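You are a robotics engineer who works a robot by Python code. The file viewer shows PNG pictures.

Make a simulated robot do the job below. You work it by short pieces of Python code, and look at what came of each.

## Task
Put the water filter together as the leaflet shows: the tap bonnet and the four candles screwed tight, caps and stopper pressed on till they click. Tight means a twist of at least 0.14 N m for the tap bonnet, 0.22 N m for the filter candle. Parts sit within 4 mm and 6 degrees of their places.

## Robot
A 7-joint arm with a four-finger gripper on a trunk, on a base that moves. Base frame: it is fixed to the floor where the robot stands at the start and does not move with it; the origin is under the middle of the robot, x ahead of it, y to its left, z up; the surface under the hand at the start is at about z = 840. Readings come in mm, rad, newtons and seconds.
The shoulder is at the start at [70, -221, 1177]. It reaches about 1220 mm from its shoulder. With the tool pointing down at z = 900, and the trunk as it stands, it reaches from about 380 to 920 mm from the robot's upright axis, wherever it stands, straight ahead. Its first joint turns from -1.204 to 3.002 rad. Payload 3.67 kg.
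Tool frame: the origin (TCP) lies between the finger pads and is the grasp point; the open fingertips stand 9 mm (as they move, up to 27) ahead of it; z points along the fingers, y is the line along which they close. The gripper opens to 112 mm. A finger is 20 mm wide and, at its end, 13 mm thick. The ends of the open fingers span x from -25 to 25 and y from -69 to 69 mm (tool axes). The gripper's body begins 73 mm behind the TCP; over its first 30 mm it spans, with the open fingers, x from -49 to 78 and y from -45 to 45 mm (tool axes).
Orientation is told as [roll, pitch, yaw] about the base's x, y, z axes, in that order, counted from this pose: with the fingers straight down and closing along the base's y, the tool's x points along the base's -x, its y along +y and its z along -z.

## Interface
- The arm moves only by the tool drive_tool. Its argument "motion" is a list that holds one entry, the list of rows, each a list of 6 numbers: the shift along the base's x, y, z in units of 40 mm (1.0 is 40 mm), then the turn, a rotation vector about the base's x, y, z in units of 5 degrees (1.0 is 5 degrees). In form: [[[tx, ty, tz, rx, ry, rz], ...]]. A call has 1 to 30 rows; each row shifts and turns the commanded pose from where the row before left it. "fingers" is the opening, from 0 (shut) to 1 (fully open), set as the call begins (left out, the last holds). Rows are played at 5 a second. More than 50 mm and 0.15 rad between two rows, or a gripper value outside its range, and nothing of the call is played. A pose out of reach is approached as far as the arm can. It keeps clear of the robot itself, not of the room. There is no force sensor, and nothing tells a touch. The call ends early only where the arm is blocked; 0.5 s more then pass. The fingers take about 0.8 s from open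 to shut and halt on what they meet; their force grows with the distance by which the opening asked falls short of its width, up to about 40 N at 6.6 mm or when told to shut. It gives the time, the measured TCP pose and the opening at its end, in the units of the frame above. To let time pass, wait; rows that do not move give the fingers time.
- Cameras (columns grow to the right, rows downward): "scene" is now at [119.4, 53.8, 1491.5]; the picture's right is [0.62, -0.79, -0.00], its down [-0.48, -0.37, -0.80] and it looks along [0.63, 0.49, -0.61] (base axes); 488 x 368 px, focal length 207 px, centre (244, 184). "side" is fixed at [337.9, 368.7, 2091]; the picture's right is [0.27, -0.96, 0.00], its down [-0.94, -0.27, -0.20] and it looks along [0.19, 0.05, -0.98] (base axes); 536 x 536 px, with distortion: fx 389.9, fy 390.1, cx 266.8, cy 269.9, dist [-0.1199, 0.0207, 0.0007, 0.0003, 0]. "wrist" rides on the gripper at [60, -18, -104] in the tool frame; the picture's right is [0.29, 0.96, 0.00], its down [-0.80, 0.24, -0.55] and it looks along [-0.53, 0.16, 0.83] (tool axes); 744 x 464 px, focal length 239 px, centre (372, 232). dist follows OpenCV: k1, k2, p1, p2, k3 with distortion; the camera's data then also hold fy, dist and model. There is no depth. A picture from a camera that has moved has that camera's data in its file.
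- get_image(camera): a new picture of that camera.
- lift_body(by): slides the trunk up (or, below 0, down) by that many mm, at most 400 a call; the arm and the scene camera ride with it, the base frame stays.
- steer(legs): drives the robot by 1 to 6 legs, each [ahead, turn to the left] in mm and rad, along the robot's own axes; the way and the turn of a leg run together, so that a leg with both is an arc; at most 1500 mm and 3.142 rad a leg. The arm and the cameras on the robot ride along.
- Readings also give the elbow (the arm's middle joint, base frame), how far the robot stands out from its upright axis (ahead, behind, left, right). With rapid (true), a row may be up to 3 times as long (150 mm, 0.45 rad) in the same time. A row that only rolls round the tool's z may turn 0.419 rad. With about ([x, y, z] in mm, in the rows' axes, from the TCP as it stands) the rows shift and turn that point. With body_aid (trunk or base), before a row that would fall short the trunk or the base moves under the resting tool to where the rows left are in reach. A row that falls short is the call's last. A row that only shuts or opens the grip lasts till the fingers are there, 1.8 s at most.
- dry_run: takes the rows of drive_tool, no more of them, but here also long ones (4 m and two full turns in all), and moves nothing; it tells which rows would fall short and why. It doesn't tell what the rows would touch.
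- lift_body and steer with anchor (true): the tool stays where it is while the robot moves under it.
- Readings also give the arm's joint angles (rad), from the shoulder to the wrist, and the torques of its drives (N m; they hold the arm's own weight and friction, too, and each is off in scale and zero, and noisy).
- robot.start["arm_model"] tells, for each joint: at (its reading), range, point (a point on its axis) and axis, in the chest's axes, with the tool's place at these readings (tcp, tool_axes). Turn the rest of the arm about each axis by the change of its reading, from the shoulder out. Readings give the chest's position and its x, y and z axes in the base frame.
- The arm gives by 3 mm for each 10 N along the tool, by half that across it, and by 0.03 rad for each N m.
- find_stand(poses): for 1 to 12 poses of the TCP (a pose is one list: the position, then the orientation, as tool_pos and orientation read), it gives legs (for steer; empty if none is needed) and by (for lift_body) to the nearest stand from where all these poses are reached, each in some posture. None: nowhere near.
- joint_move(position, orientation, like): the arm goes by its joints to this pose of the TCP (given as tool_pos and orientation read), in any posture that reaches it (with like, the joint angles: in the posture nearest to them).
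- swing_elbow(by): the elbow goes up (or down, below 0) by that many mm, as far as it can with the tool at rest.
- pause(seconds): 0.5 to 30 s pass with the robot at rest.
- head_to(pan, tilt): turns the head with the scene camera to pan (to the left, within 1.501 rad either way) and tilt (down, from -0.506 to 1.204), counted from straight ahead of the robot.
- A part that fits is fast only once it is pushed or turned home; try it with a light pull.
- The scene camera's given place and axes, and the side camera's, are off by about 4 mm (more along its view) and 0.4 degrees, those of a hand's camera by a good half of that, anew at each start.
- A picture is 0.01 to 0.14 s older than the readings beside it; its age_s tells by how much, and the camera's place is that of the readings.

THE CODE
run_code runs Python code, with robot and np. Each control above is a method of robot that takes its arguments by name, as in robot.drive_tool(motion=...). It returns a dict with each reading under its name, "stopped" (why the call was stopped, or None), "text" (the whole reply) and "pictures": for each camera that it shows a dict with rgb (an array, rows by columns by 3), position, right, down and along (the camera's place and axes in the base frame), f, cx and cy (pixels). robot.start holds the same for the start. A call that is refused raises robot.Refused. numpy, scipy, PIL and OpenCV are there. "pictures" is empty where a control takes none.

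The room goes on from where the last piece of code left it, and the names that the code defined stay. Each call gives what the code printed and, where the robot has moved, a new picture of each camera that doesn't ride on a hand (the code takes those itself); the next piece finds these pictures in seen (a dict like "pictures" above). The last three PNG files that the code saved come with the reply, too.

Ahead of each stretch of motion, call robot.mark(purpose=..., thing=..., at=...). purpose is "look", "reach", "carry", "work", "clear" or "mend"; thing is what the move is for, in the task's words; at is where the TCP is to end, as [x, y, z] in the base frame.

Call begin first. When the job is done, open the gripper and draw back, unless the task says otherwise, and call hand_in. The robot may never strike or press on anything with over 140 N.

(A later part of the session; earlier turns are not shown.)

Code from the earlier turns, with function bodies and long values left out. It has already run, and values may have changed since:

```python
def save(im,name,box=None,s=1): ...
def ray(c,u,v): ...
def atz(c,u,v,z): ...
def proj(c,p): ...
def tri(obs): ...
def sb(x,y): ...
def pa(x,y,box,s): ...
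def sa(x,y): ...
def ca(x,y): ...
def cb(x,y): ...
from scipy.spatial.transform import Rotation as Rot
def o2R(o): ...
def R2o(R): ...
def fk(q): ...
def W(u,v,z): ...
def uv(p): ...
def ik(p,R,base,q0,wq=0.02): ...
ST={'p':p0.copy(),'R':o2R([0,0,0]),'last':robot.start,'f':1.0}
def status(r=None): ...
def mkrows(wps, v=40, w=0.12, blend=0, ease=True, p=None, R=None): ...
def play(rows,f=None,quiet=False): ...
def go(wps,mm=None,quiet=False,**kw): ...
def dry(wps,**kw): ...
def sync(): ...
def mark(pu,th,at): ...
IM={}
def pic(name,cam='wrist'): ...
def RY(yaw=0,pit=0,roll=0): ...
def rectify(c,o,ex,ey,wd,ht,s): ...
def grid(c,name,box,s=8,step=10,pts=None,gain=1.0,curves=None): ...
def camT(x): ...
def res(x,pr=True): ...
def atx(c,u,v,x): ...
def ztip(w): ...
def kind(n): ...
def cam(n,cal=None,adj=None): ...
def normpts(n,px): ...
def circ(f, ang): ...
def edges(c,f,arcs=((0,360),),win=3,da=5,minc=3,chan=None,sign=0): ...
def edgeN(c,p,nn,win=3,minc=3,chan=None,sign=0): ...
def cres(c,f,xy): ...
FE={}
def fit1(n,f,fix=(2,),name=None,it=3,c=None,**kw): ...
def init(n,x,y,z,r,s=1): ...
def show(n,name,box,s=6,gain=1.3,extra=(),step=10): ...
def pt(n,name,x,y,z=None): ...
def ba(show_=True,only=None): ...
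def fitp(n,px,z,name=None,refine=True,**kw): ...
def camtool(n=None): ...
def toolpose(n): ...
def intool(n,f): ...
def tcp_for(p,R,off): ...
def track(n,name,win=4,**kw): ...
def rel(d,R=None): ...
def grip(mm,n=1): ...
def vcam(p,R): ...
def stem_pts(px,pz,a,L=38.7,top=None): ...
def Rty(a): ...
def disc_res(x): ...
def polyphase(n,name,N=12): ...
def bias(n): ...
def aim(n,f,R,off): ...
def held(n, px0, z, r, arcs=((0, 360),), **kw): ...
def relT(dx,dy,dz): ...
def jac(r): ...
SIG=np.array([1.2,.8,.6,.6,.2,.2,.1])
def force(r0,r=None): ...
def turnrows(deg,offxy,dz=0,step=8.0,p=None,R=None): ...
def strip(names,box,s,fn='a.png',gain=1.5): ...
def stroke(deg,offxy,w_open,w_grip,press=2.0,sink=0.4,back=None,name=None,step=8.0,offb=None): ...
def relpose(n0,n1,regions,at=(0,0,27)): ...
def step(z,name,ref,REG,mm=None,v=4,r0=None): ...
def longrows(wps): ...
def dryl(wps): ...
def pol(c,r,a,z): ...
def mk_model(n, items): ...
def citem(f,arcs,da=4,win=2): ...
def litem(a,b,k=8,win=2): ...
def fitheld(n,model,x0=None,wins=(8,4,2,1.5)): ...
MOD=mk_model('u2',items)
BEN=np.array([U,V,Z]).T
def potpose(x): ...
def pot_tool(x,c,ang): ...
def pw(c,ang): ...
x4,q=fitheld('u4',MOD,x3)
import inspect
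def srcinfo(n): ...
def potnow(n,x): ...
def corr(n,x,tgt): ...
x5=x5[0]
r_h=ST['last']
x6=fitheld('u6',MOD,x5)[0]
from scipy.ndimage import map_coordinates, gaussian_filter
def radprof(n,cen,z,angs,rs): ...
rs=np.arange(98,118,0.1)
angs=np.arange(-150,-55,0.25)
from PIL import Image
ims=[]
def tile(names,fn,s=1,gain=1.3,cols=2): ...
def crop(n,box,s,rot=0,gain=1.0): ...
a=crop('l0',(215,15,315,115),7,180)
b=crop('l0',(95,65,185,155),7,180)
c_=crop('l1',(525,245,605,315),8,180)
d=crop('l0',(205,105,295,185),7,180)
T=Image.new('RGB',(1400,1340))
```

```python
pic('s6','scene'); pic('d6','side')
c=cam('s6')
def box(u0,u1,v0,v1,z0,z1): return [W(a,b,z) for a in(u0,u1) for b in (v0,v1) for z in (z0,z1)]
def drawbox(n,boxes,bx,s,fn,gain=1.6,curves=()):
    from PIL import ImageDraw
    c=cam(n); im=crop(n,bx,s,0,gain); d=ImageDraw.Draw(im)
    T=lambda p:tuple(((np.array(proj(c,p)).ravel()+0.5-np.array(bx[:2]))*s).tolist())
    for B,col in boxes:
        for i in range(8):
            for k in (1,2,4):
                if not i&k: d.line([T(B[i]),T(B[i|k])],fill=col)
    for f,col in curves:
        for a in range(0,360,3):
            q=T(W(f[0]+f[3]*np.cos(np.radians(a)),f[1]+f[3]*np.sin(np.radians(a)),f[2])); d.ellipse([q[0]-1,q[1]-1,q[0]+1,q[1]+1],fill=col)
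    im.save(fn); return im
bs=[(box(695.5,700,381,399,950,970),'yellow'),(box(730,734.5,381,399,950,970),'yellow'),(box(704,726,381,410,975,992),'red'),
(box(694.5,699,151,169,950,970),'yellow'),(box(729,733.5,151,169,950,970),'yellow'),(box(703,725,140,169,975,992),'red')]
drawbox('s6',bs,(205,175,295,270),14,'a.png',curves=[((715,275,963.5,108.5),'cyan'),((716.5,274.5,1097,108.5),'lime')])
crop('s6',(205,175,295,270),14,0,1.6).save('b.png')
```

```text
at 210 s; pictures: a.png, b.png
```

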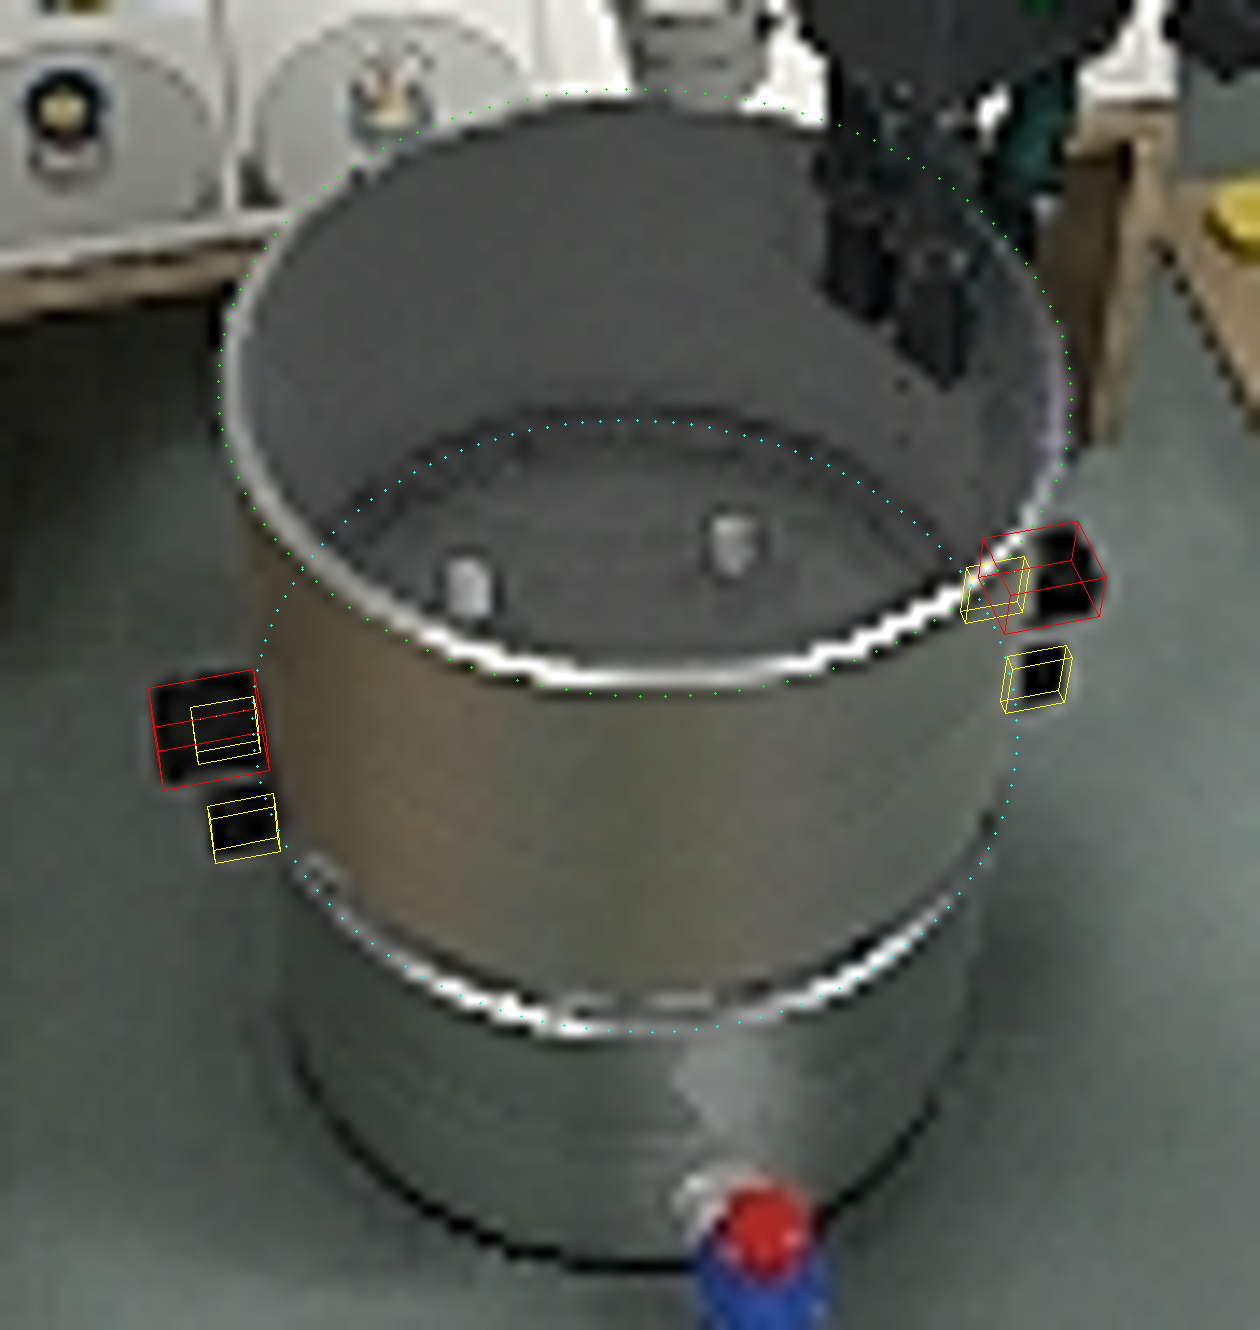

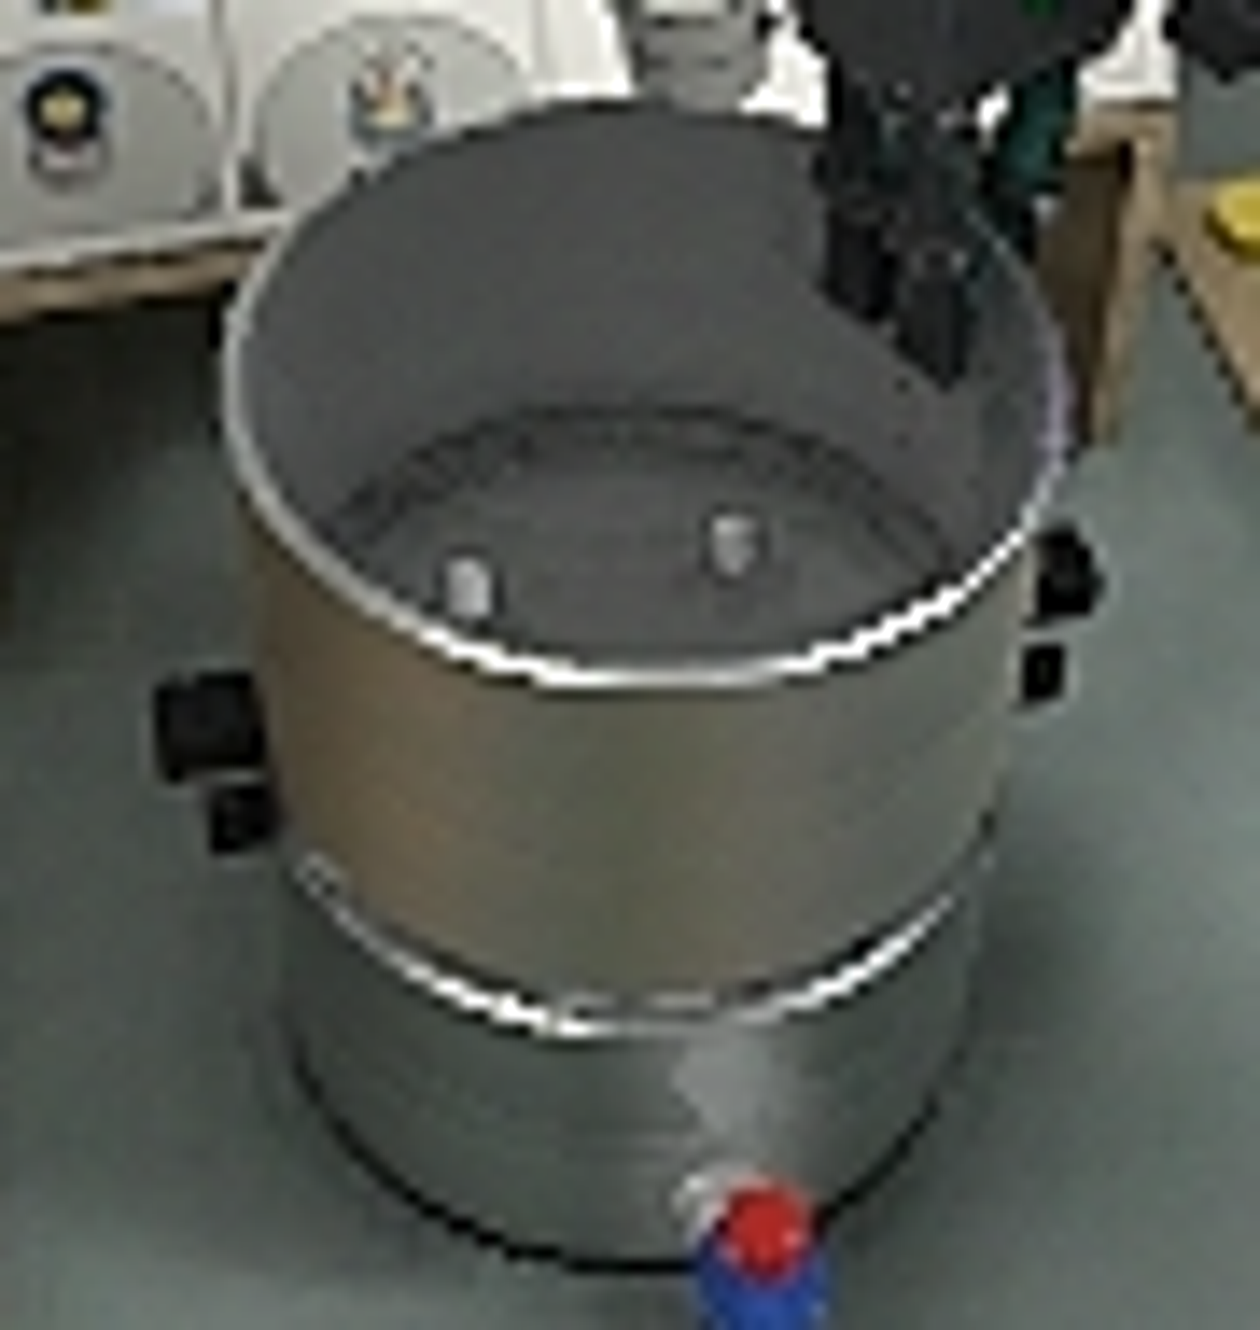

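```python
foot,Rw=potnow('u6',x6)
ax=BEN@np.array([0,-0.007,0.0]); dRm=Rot.from_rotvec(ax).as_matrix()
p1=foot+dRm@(ST['p']-foot)+BEN@np.array([-1.0,1.6,0.0]); R1=dRm@ST['R']
print(uv(p1),uv(ST['p']))
go([(p1,R1)],v=4)
pic('u7'); print(force(r_h))
x7=fitheld('u7',MOD,x6)[0]
foot,Rw=potnow('u7',x7); print(uv(foot).round(2),(BEN.T@Rw).round(4))
track('u7','stop_top'); track('u7','yel_top')
show('u7','a.png',(330,0,540,170),s=6,gain=1.6)
pic('s7','scene'); crop('s7',(205,175,295,280),10,0,1.6).save('b.png')
```

```text
[ 755.52436545  180.7885844  1070.36513137] [ 757.27604095  179.1885844  1070.07242454]
t 210.3 uvz [ 759.3  181.8 1075.1] cmd [ 755.5  180.8 1070.4] o [ 0.034 -0.005  0.739] dR [-0.002 -0.001 -0.003] open 7.3 stopped None
  q [2.066, 1.077, 0.93, 2.028, -1.421, -1.278, 0.532] tq [29.88, -13.81, 16.9, -1.64, 1.75, 0.84, -0.08] chest z 1311.1
[ 2.9 -3.  10. ]
u7 t [0.18 1.1  0.67] rot deg [2.1  0.29 0.01] inl 72 / 105 med 0.38
[713.43 275.16 962.36] [[-0.0044  1.      0.0044]
 [-1.     -0.0044 -0.0003]
 [-0.0002 -0.0044  1.    ]]
u7 stop_top [ 912.49 -123.63  858.58   29.03] n 50 / 51 rms 0.17
u7 yel_top [971.63 -50.75 858.06  19.51] n 72 / 72 rms 0.2
at 210 s; pictures: scene, side, a.png, b.png
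```

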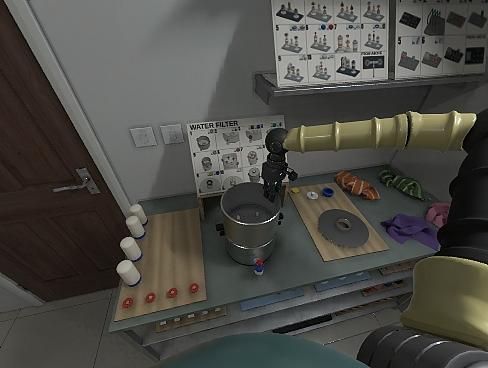

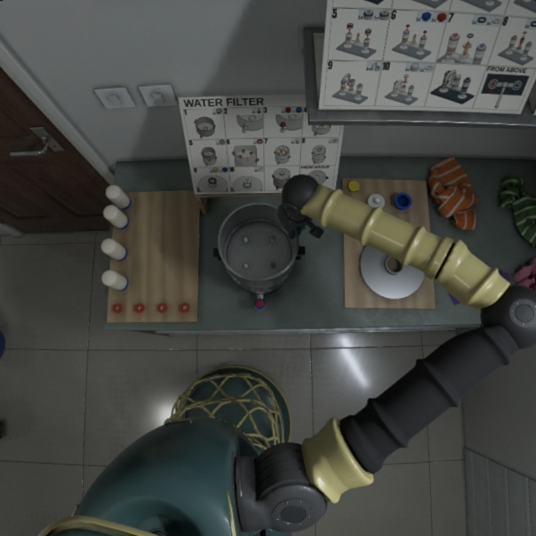

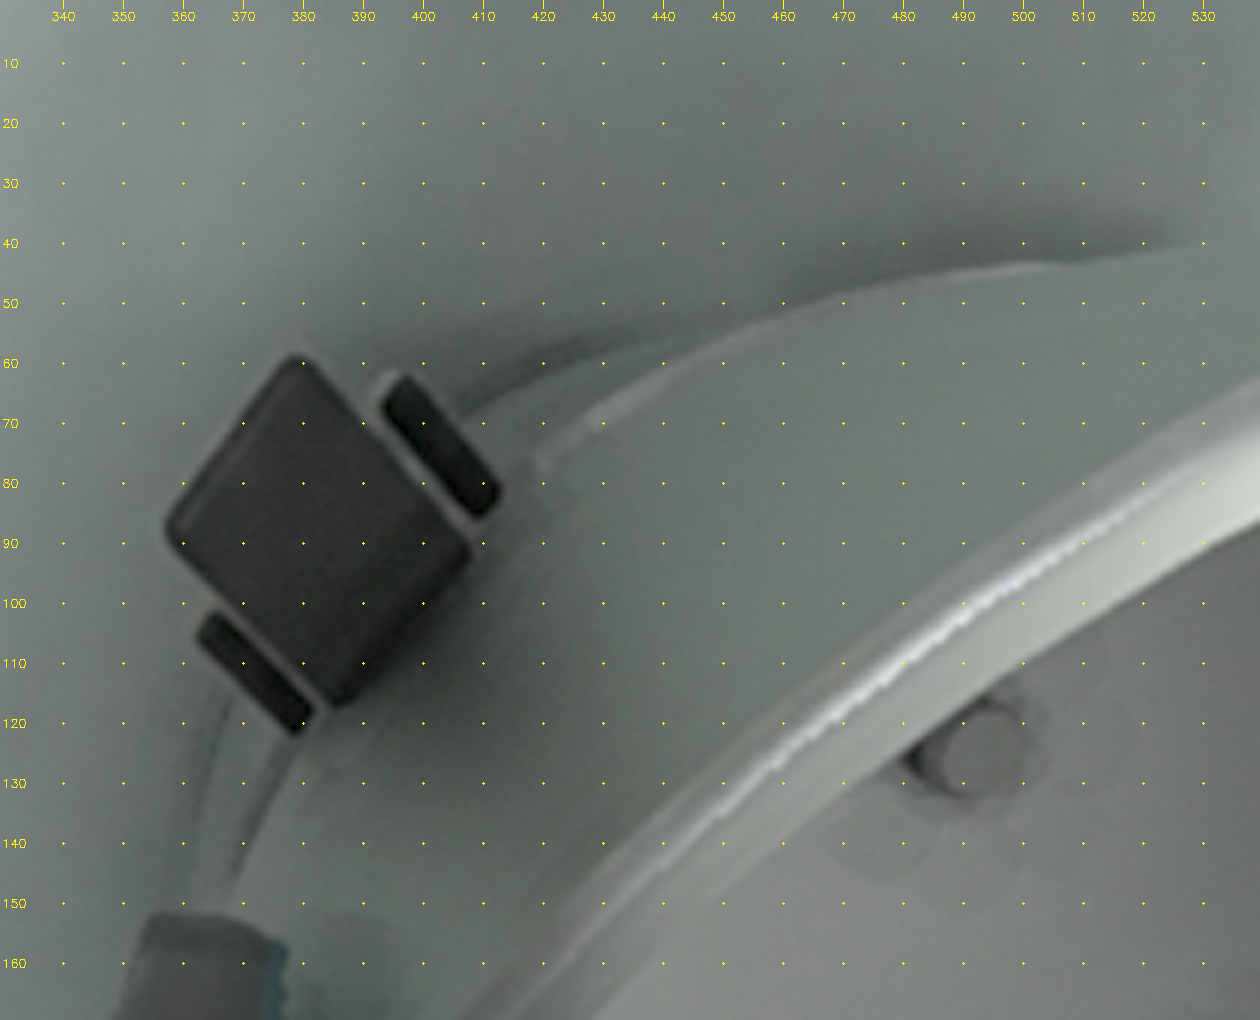

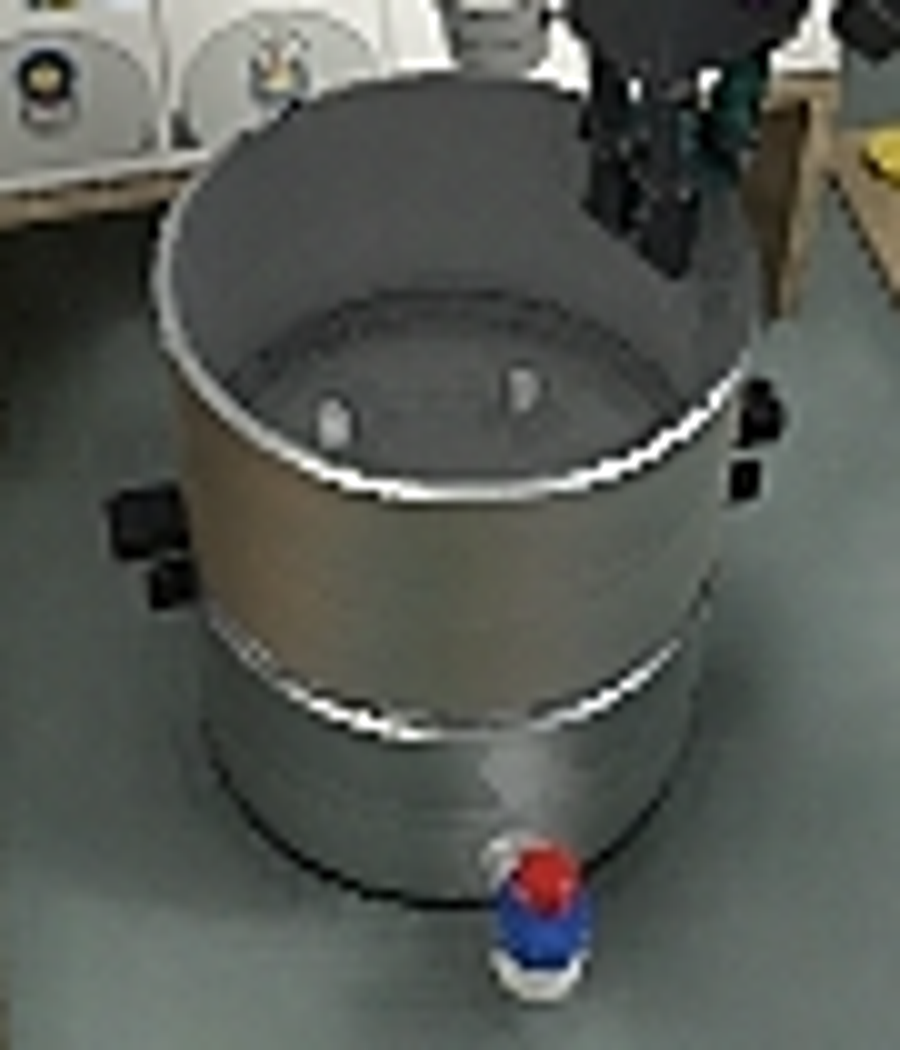

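```python
res=[]
for n in IM:
    if IM[n]['rgb'].shape[1]!=744 or n in ('u3','u4','u5','u6','u7'): continue
    c=cam(n); cp=uv(c['position'])
    d=cp[:2]-np.array([775,589.]); dist=np.linalg.norm(d); p=W(*(np.array([775,589.])+d/dist*106),853)
    px=np.array(proj(c,p)).ravel()
    if 0<px[0]<744 and 0<px[1]<330 and np.dot(p-c['position'],c['along'])>0:
        res.append((np.degrees(np.arctan2(cp[2]-853,dist-106)).round(1),n,px.round(0),round(np.linalg.norm(p-c['position']))))
for r_ in sorted(res,key=lambda t:t[0])[:25]: print(r_)
```

```text
(np.float64(28.0), 'p4', array([211., 253.]), 366)
(np.float64(29.1), 'p3', array([215., 247.]), 370)
(np.float64(29.8), 'p2', array([217., 245.]), 370)
(np.float64(31.7), 'p1', array([221., 236.]), 380)
(np.float64(31.7), 'r11', array([510., 315.]), 374)
(np.float64(31.9), 'b16', array([705., 200.]), 328)
(np.float64(31.9), 'b17', array([706., 202.]), 328)
(np.float64(32.0), 'b12', array([702., 198.]), 329)
(np.float64(32.0), 'r10', array([509., 314.]), 375)
(np.float64(32.1), 'b13', array([704., 199.]), 328)
(np.float64(32.1), 'b15', array([708., 196.]), 328)
(np.float64(32.1), 'b18', array([717., 186.]), 325)
(np.float64(32.1), 'r5', array([509., 313.]), 374)
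(np.float64(32.1), 'r6', array([510., 313.]), 376)
(np.float64(32.1), 'r20', array([511., 313.]), 375)
(np.float64(32.2), 'b11', array([701., 199.]), 329)
(np.float64(32.2), 'b14', array([704., 198.]), 329)
(np.float64(32.2), 'r4', array([509., 313.]), 375)
(np.float64(32.2), 'r9', array([509., 312.]), 376)
(np.float64(32.2), 'r12', array([510., 313.]), 375)
(np.float64(32.3), 'b9', array([697., 199.]), 330)
(np.float64(32.4), 'b8', array([693., 200.]), 331)
(np.float64(32.4), 'b10', array([694., 200.]), 330)
(np.float64(32.5), 'b7', array([693., 199.]), 332)
(np.float64(32.5), 'r13', array([509., 310.]), 378)
at 210 s; pictures: none, as the robot has not moved
```

```python
a=crop('b7',(600,110,744,280),5,0,1.6); b=crop('g13',(560,200,744,370),4,0,1.6); c_=crop('u0',(470,160,650,290),5,0,1.6); d=crop('l0',(470,0,620,150),4,0,1.6)
T=Image.new('RGB',(1520,1500)); T.paste(a,(0,0)); T.paste(b,(740,0)); T.paste(c_,(0,850)); T.paste(d,(910,850)); T.save('a.png')
tile(['b7','r5','b0','g8'],'b.png',s=1.1)
```

```text
at 210 s; pictures: a.png, b.png
```

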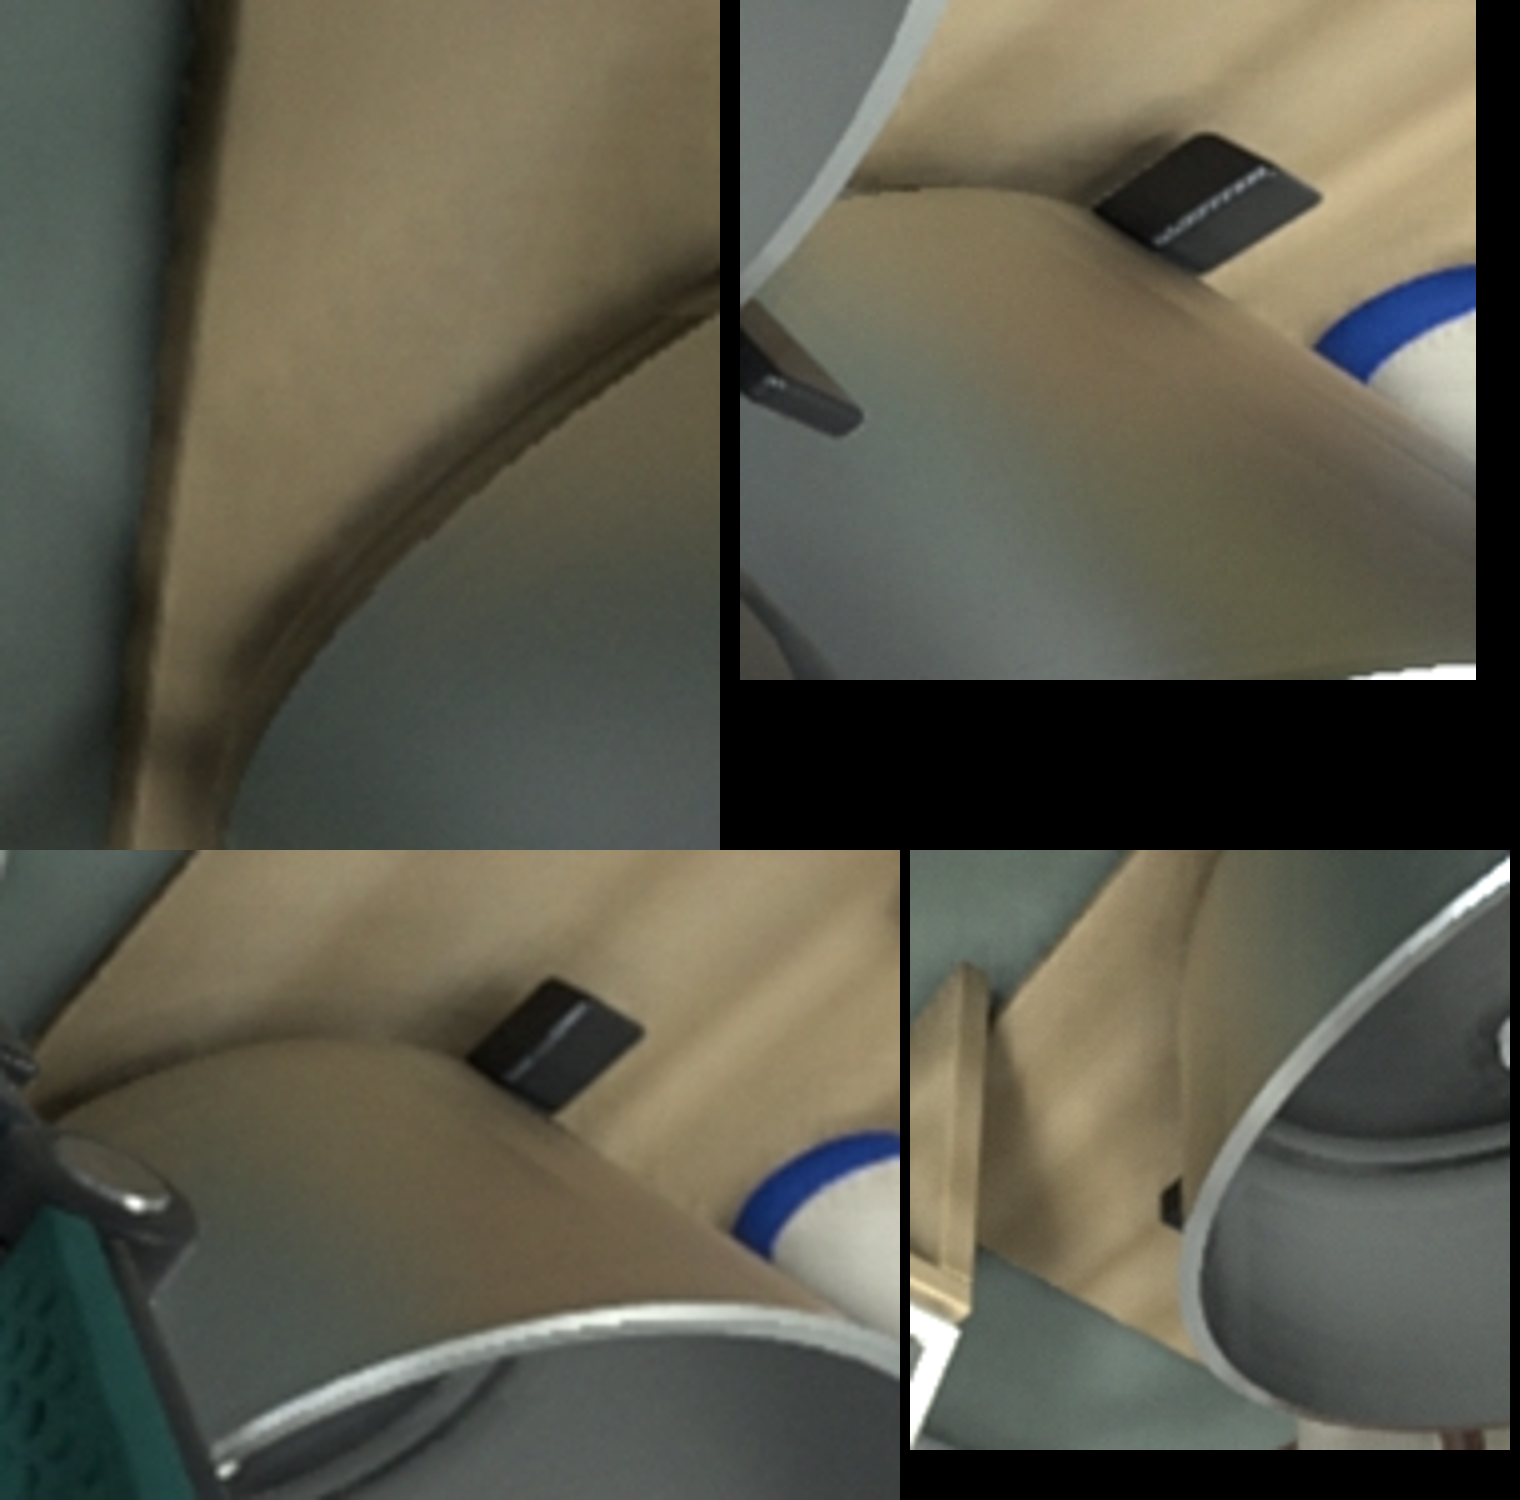

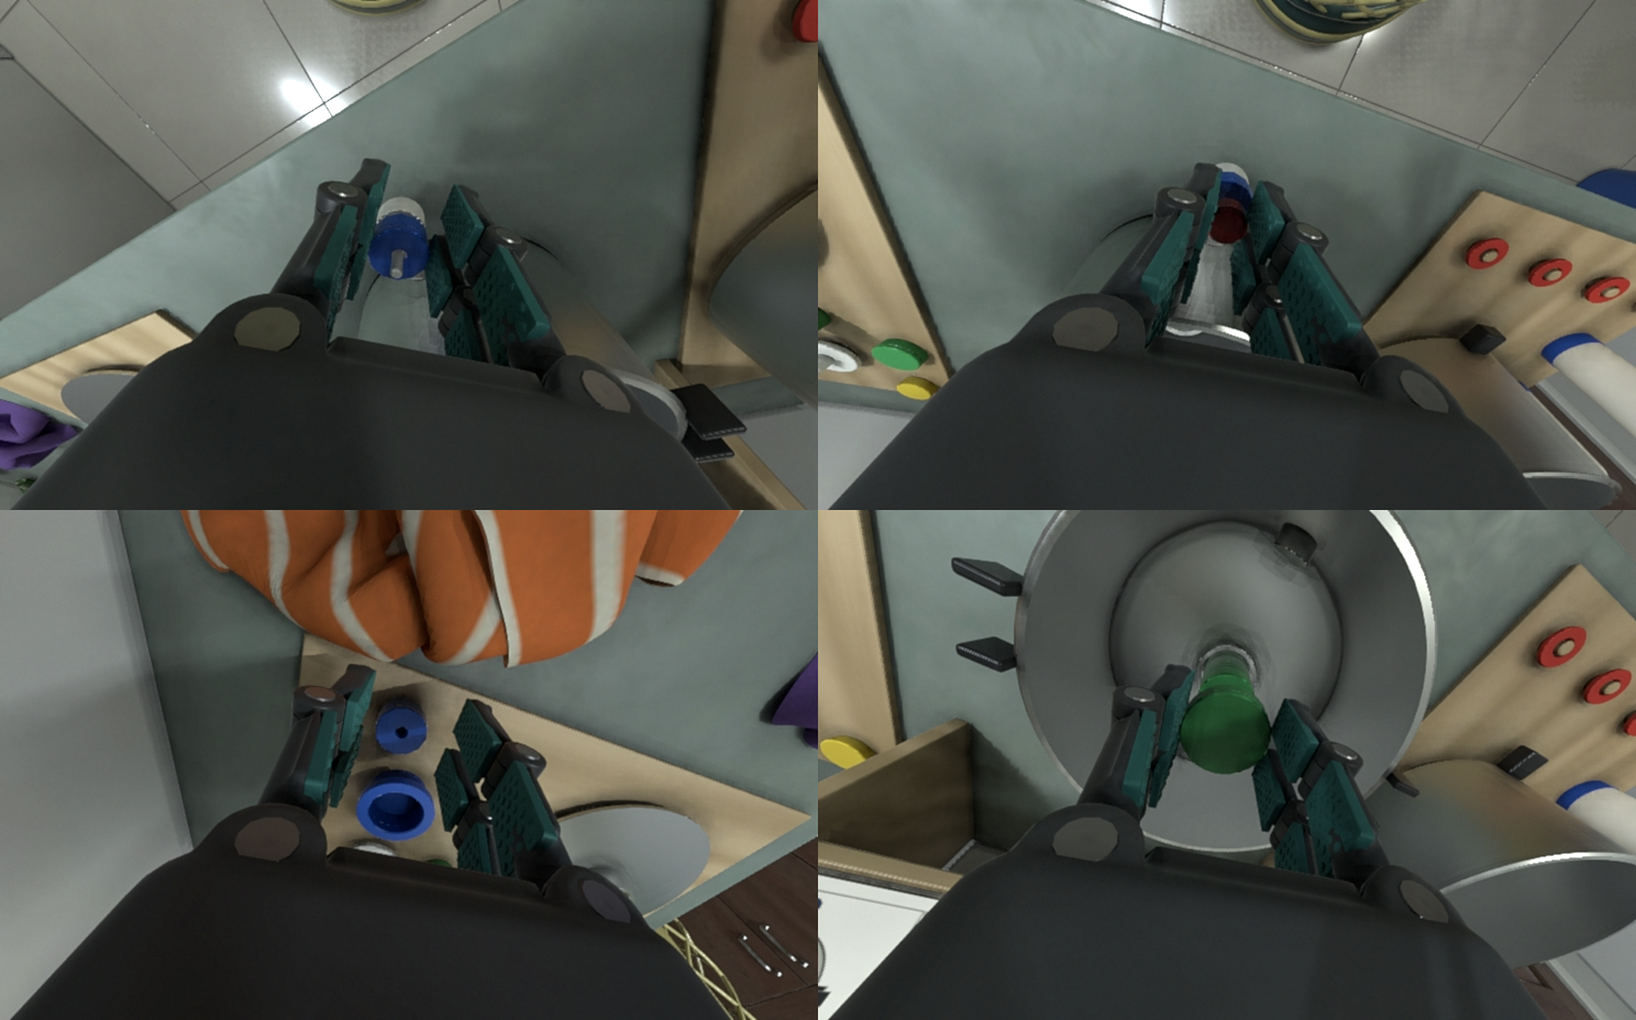

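```python
def unwrap(n,cen,z,angs,rs,lo=20,g=3.0,sx=3,sy=2,marks=2):
    A=radprof(n,cen,z,angs,rs).T[::-1]
    A=np.clip((A-lo)*g,0,255).astype(np.uint8)
    A=np.repeat(A,sx,1); A=np.stack([A]*3,2); dr=rs[1]-rs[0]
    for r in np.arange(np.ceil(rs[0]/marks)*marks,rs[-1],marks):
        A[int(round((rs[-1]-r)/dr)),::20]=(255,0,0) if r%10==0 else (255,255,0)
    return np.repeat(A,sy,0)
cp=uv(cam('b7')['position']); a0=np.degrees(np.arctan2(cp[1]-589,cp[0]-775)); print(a0,cp)
A=unwrap('b7',(774.9,589.0),848,np.arange(a0-20,a0+70,0.25),np.arange(80,112,0.1))
B=unwrap('g8',(715.0,275.0),963.5,np.arange(-135,225,1.0),np.arange(96,112,0.1),lo=40,g=1.6)
C=unwrap('u0',(715.0,275.0),963.5,np.arange(-135,225,1.0),np.arange(96,112,0.1),lo=40,g=1.6)
Image.fromarray(np.vstack([A,B,C])).save('a.png')
```

```text
-135.26691936009885 [ 501.07349927  317.61392264 1031.11430285]
at 210 s; pictures: a.png
```

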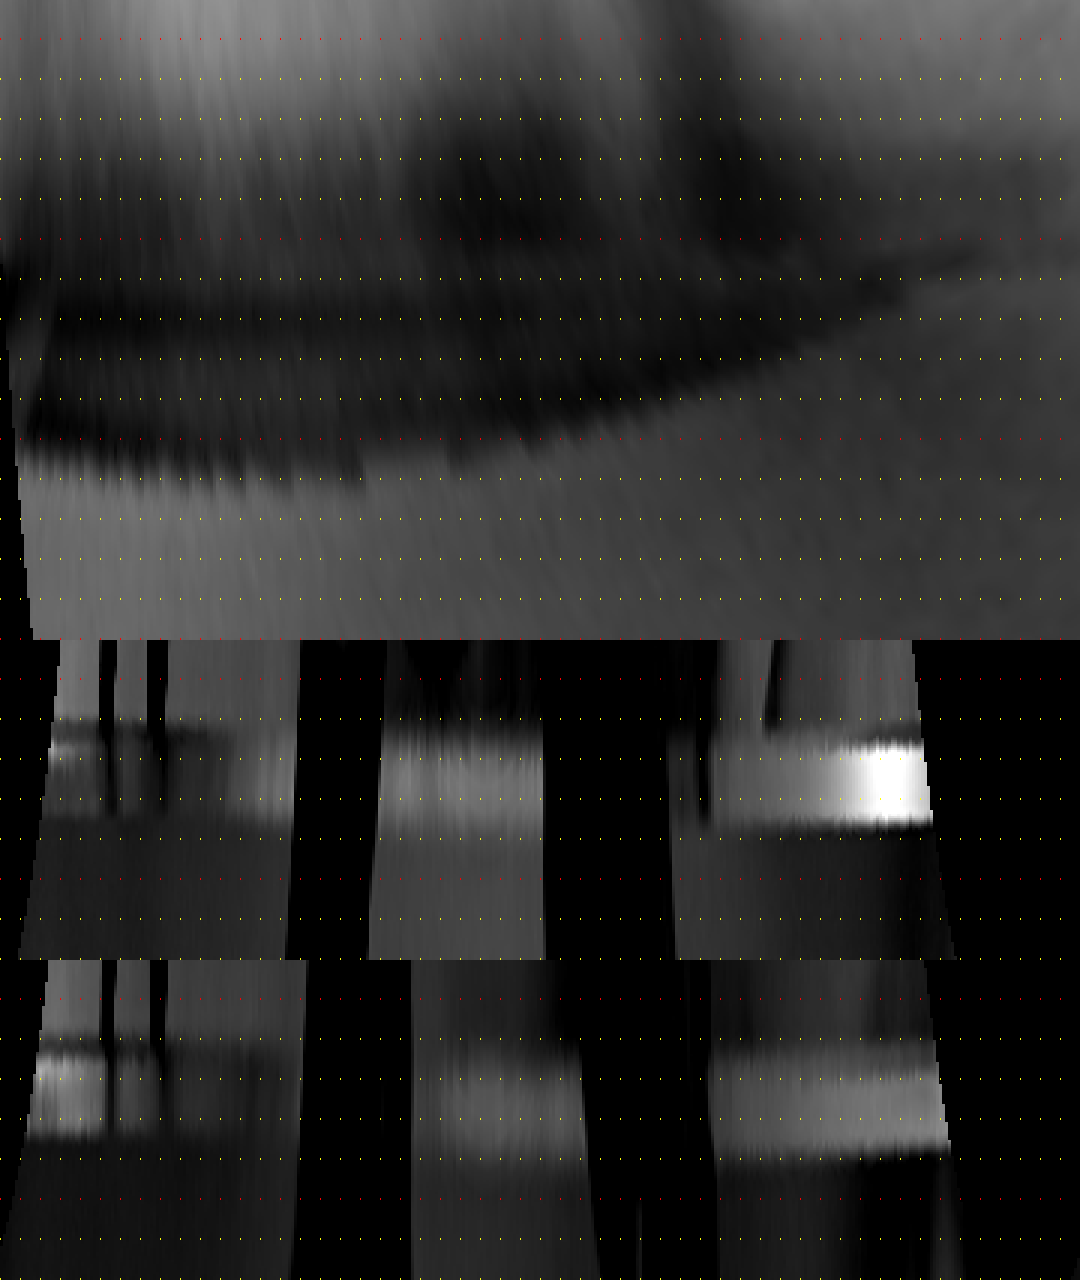

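```python
for k in ['cartin_top','cart_top','cart_bot','gcap_top','gcap_bot','ring_out','ring_in']: print(k,np.round(FE[k],1))
print(fitp('g13',[(368,172),(347,186),(333,205),(345,230),(372,240),(398,226),(408,200)],940,refine=False))
print(uv(IM['g13']['tool_pos']),uv(IM['g12']['tool_pos']),uv(IM['g11']['tool_pos']))
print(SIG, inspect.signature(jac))
print(ST['last'].keys())
r1=ST['last']
J=jac(r1); print(np.round(J,3) if not isinstance(J,tuple) else [np.round(j,3) for j in J])
```

```text
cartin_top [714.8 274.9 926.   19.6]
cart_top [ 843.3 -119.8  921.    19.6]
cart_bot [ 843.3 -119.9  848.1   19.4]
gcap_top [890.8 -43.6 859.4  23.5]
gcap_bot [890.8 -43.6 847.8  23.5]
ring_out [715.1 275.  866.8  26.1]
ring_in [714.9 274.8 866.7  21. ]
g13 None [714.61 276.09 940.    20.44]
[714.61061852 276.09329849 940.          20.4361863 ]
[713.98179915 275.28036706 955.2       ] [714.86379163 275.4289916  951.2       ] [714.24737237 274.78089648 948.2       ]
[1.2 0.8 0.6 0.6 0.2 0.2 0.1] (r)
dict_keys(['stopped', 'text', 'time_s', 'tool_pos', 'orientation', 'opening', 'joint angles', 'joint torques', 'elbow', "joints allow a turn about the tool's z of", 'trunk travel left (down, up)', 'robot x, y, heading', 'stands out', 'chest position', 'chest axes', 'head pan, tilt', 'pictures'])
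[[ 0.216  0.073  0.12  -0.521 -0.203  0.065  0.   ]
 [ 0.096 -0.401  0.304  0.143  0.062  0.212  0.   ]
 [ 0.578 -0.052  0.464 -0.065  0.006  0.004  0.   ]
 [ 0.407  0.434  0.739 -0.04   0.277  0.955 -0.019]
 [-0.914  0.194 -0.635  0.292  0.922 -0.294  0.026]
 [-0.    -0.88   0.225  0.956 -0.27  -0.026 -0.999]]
at 210 s; pictures: none, as the robot has not moved
```

```python
mark('work','upper pot',ST['p']+np.array([0,0,-10.]))
p0=ST['p'].copy()
go([(p0+BEN@np.array([0.1,0.3,3.6]),None),(p0+BEN@np.array([0.5,1.6,3.6]),None),(p0+BEN@np.array([0.5,1.6,-1.0]),None)],v=7,blend=0.5)
def potcheck(n,xp):
    pic(n); print('F',force(r_h))
    x=fitheld(n,MOD,xp)[0]
    foot,Rw=potnow(n,x); print(uv(foot).round(2),(BEN.T@Rw)[:,2].round(4),(BEN.T@Rw)[0,0].round(4))
    track(n,'stop_top'); track(n,'yel_top')
    show(n,'a.png',(330,0,540,170),s=5,gain=1.6)
    pic('s'+n,'scene'); crop('s'+n,(205,175,295,280),9,0,1.6).save('b.png')
    return x
x8=potcheck('u8',x7)
```

```text
t 211.1 uvz [ 759.   181.5 1071.5] cmd [ 756.   182.4 1069.4] o [ 0.048 -0.009  0.739] dR [ 0.011  0.006 -0.003] open 7.3 stopped None
  q [2.058, 1.08, 0.935, 2.028, -1.417, -1.265, 0.529] tq [36.62, -13.41, 20.45, -3.51, 0.71, 0.57, -0.09] chest z 1310.9
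F [0.3 0.3 1.2]
u8 t [0.24 1.   0.5 ] rot deg [1.91 0.13 0.14] inl 73 / 105 med 0.3
[713.75 278.59 960.33] [ 0.005  -0.0188  0.9998] -0.0076
u8 stop_top [ 912.62 -124.69  858.58   29.12] n 40 / 40 rms 0.25
u8 yel_top [971.76 -51.62 858.06  19.56] n 72 / 72 rms 0.19
at 211 s; pictures: scene, side, a.png, b.png
```

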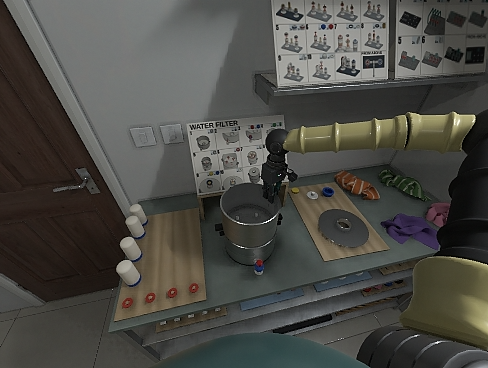

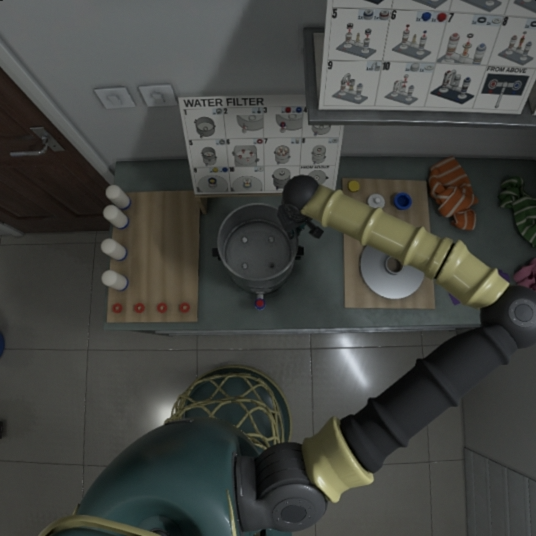

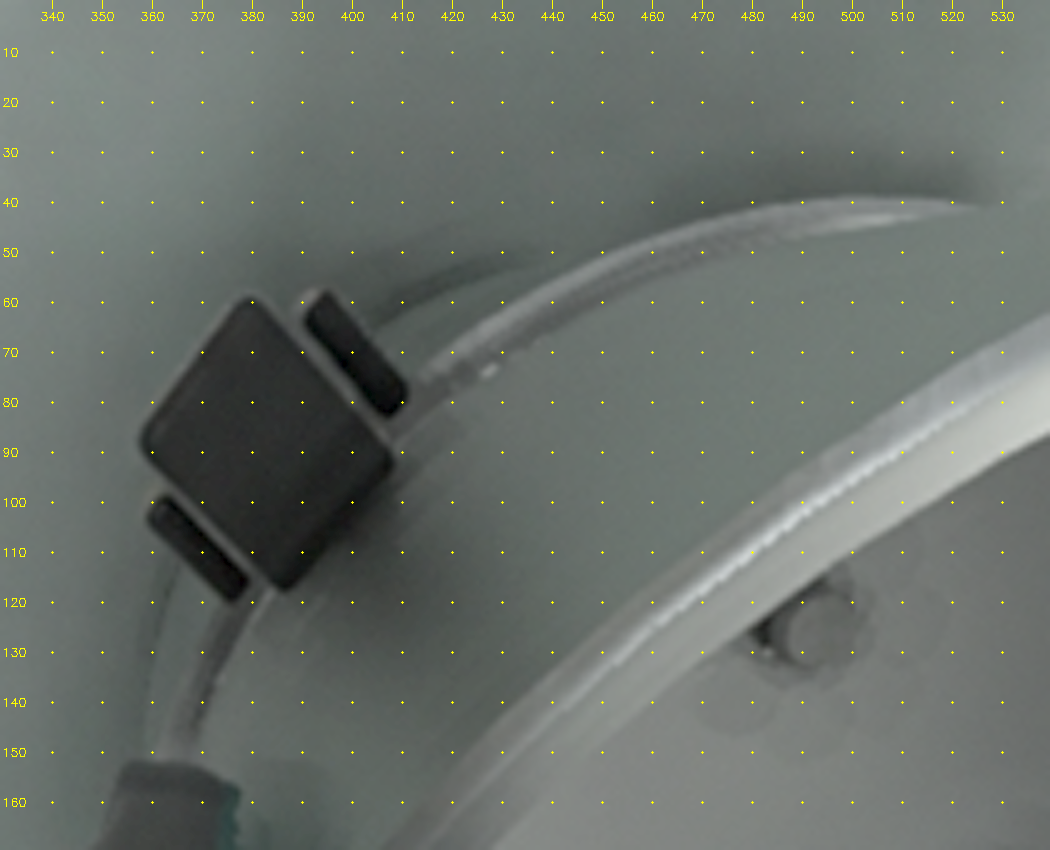

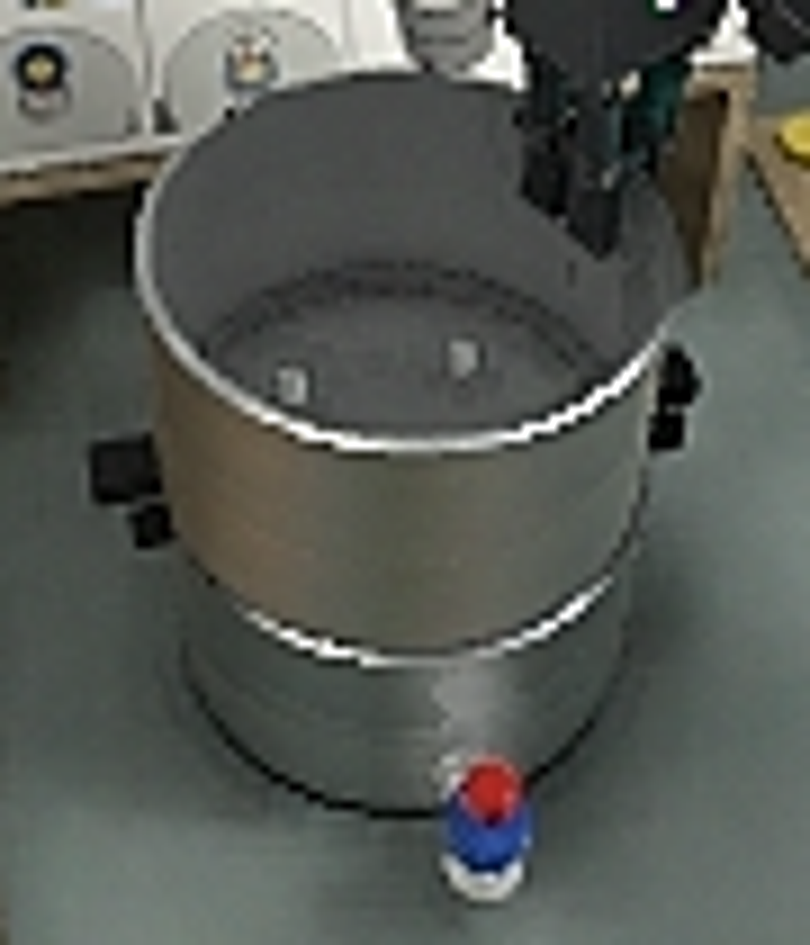

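```python
go([rel((0.3,-3.2,-0.5))],v=6)
x9=potcheck('u9',x8)
```

```text
t 211.7 uvz [ 760.5  180.4 1069.8] cmd [ 756.3  179.2 1068.9] o [ 0.049 -0.009  0.738] dR [ 0.011  0.007 -0.004] open 7.3 stopped None
  q [2.059, 1.084, 0.932, 2.025, -1.417, -1.265, 0.522] tq [38.08, -15.36, 20.36, -4.1, 0.75, 0.27, 0.11] chest z 1310.9
F [ 0.6  0.8 -0.1]
u9 t [-1.13  1.42 -0.09] rot deg [2.18 0.93 0.3 ] inl 69 / 105 med 0.38
[715.27 275.92 959.47] [ 0.0159 -0.0094  0.9998] -0.009
u9 stop_top [ 913.76 -124.19  858.58   29.07] n 41 / 42 rms 0.18
u9 yel_top [972.91 -51.22 858.06  19.6 ] n 72 / 72 rms 0.22
at 212 s; pictures: scene, side, a.png, b.png
```

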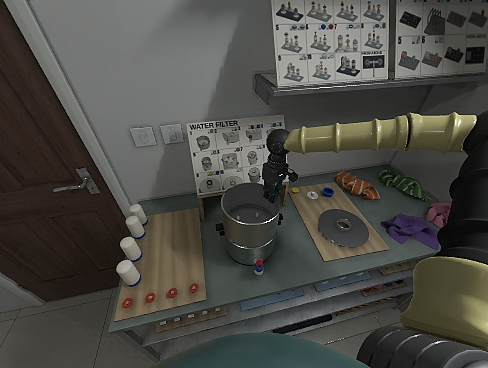

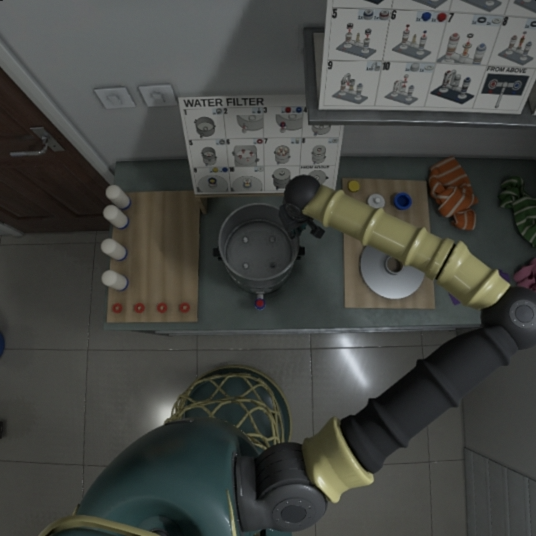

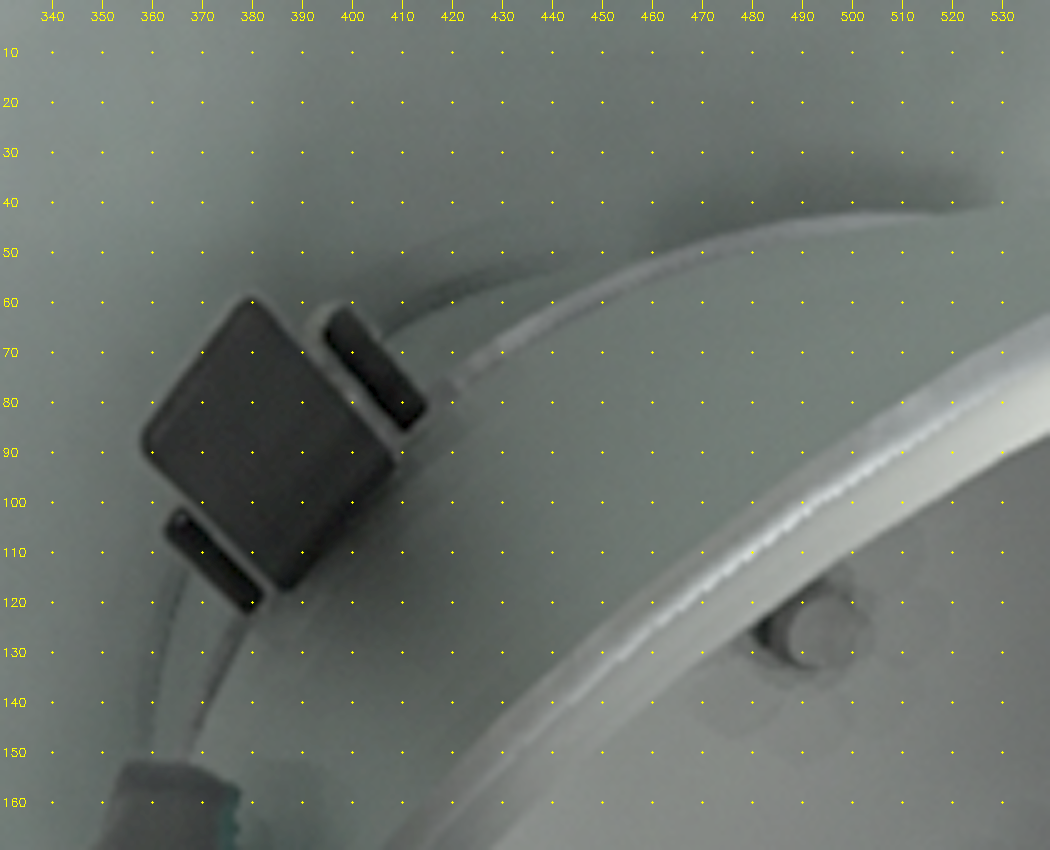

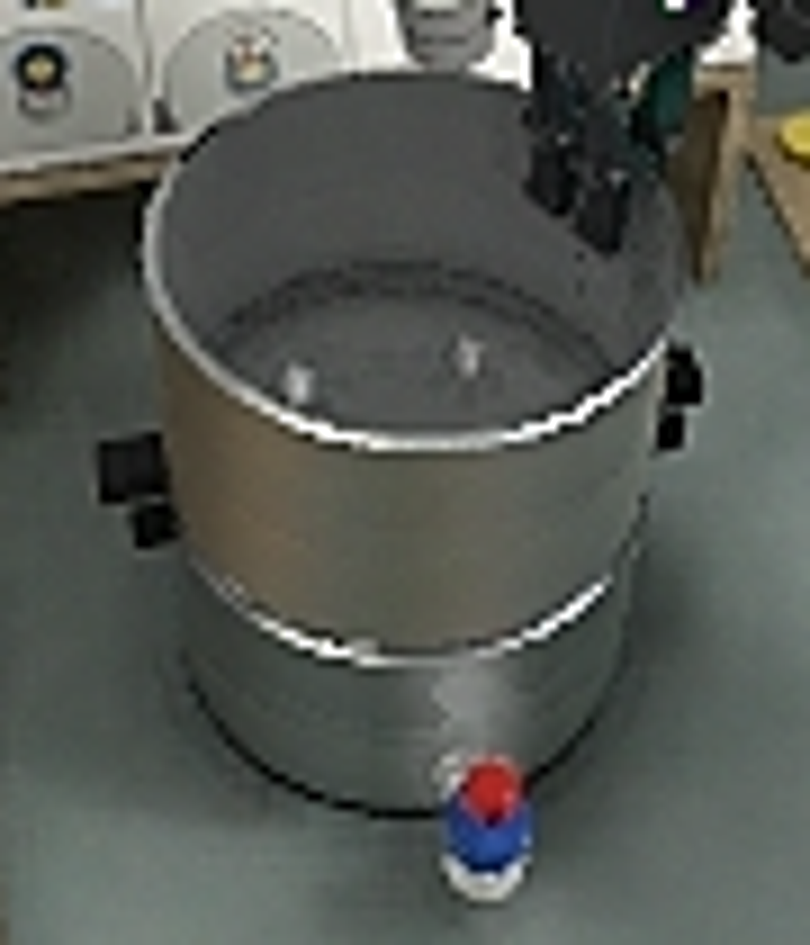

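```python
go([rel((-0.3,-0.6,-3.0))],v=6)
x10=potcheck('u10',x8)
```

```text
t 212.2 uvz [ 759.9  179.1 1066.9] cmd [ 756.   178.6 1065.9] o [ 0.058 -0.012  0.739] dR [ 0.02   0.01  -0.003] open 7.3 stopped None
  q [2.056, 1.089, 0.932, 2.023, -1.414, -1.257, 0.515] tq [35.69, -13.7, 18.96, -3.95, 0.7, 0.3, -0.17] chest z 1310.9
F [0.5 1.2 3.3]
u10 t [0.3  0.91 0.5 ] rot deg [1.67 0.06 0.22] inl 76 / 105 med 0.33
[714.05 276.67 958.72] [ 0.0082 -0.0346  0.9994] -0.0081
u10 stop_top [ 913.02 -124.13  858.58   29.14] n 37 / 38 rms 0.25
u10 yel_top [972.21 -50.87 858.06  19.57] n 71 / 71 rms 0.18
at 212 s; pictures: scene, side, a.png, b.png
```

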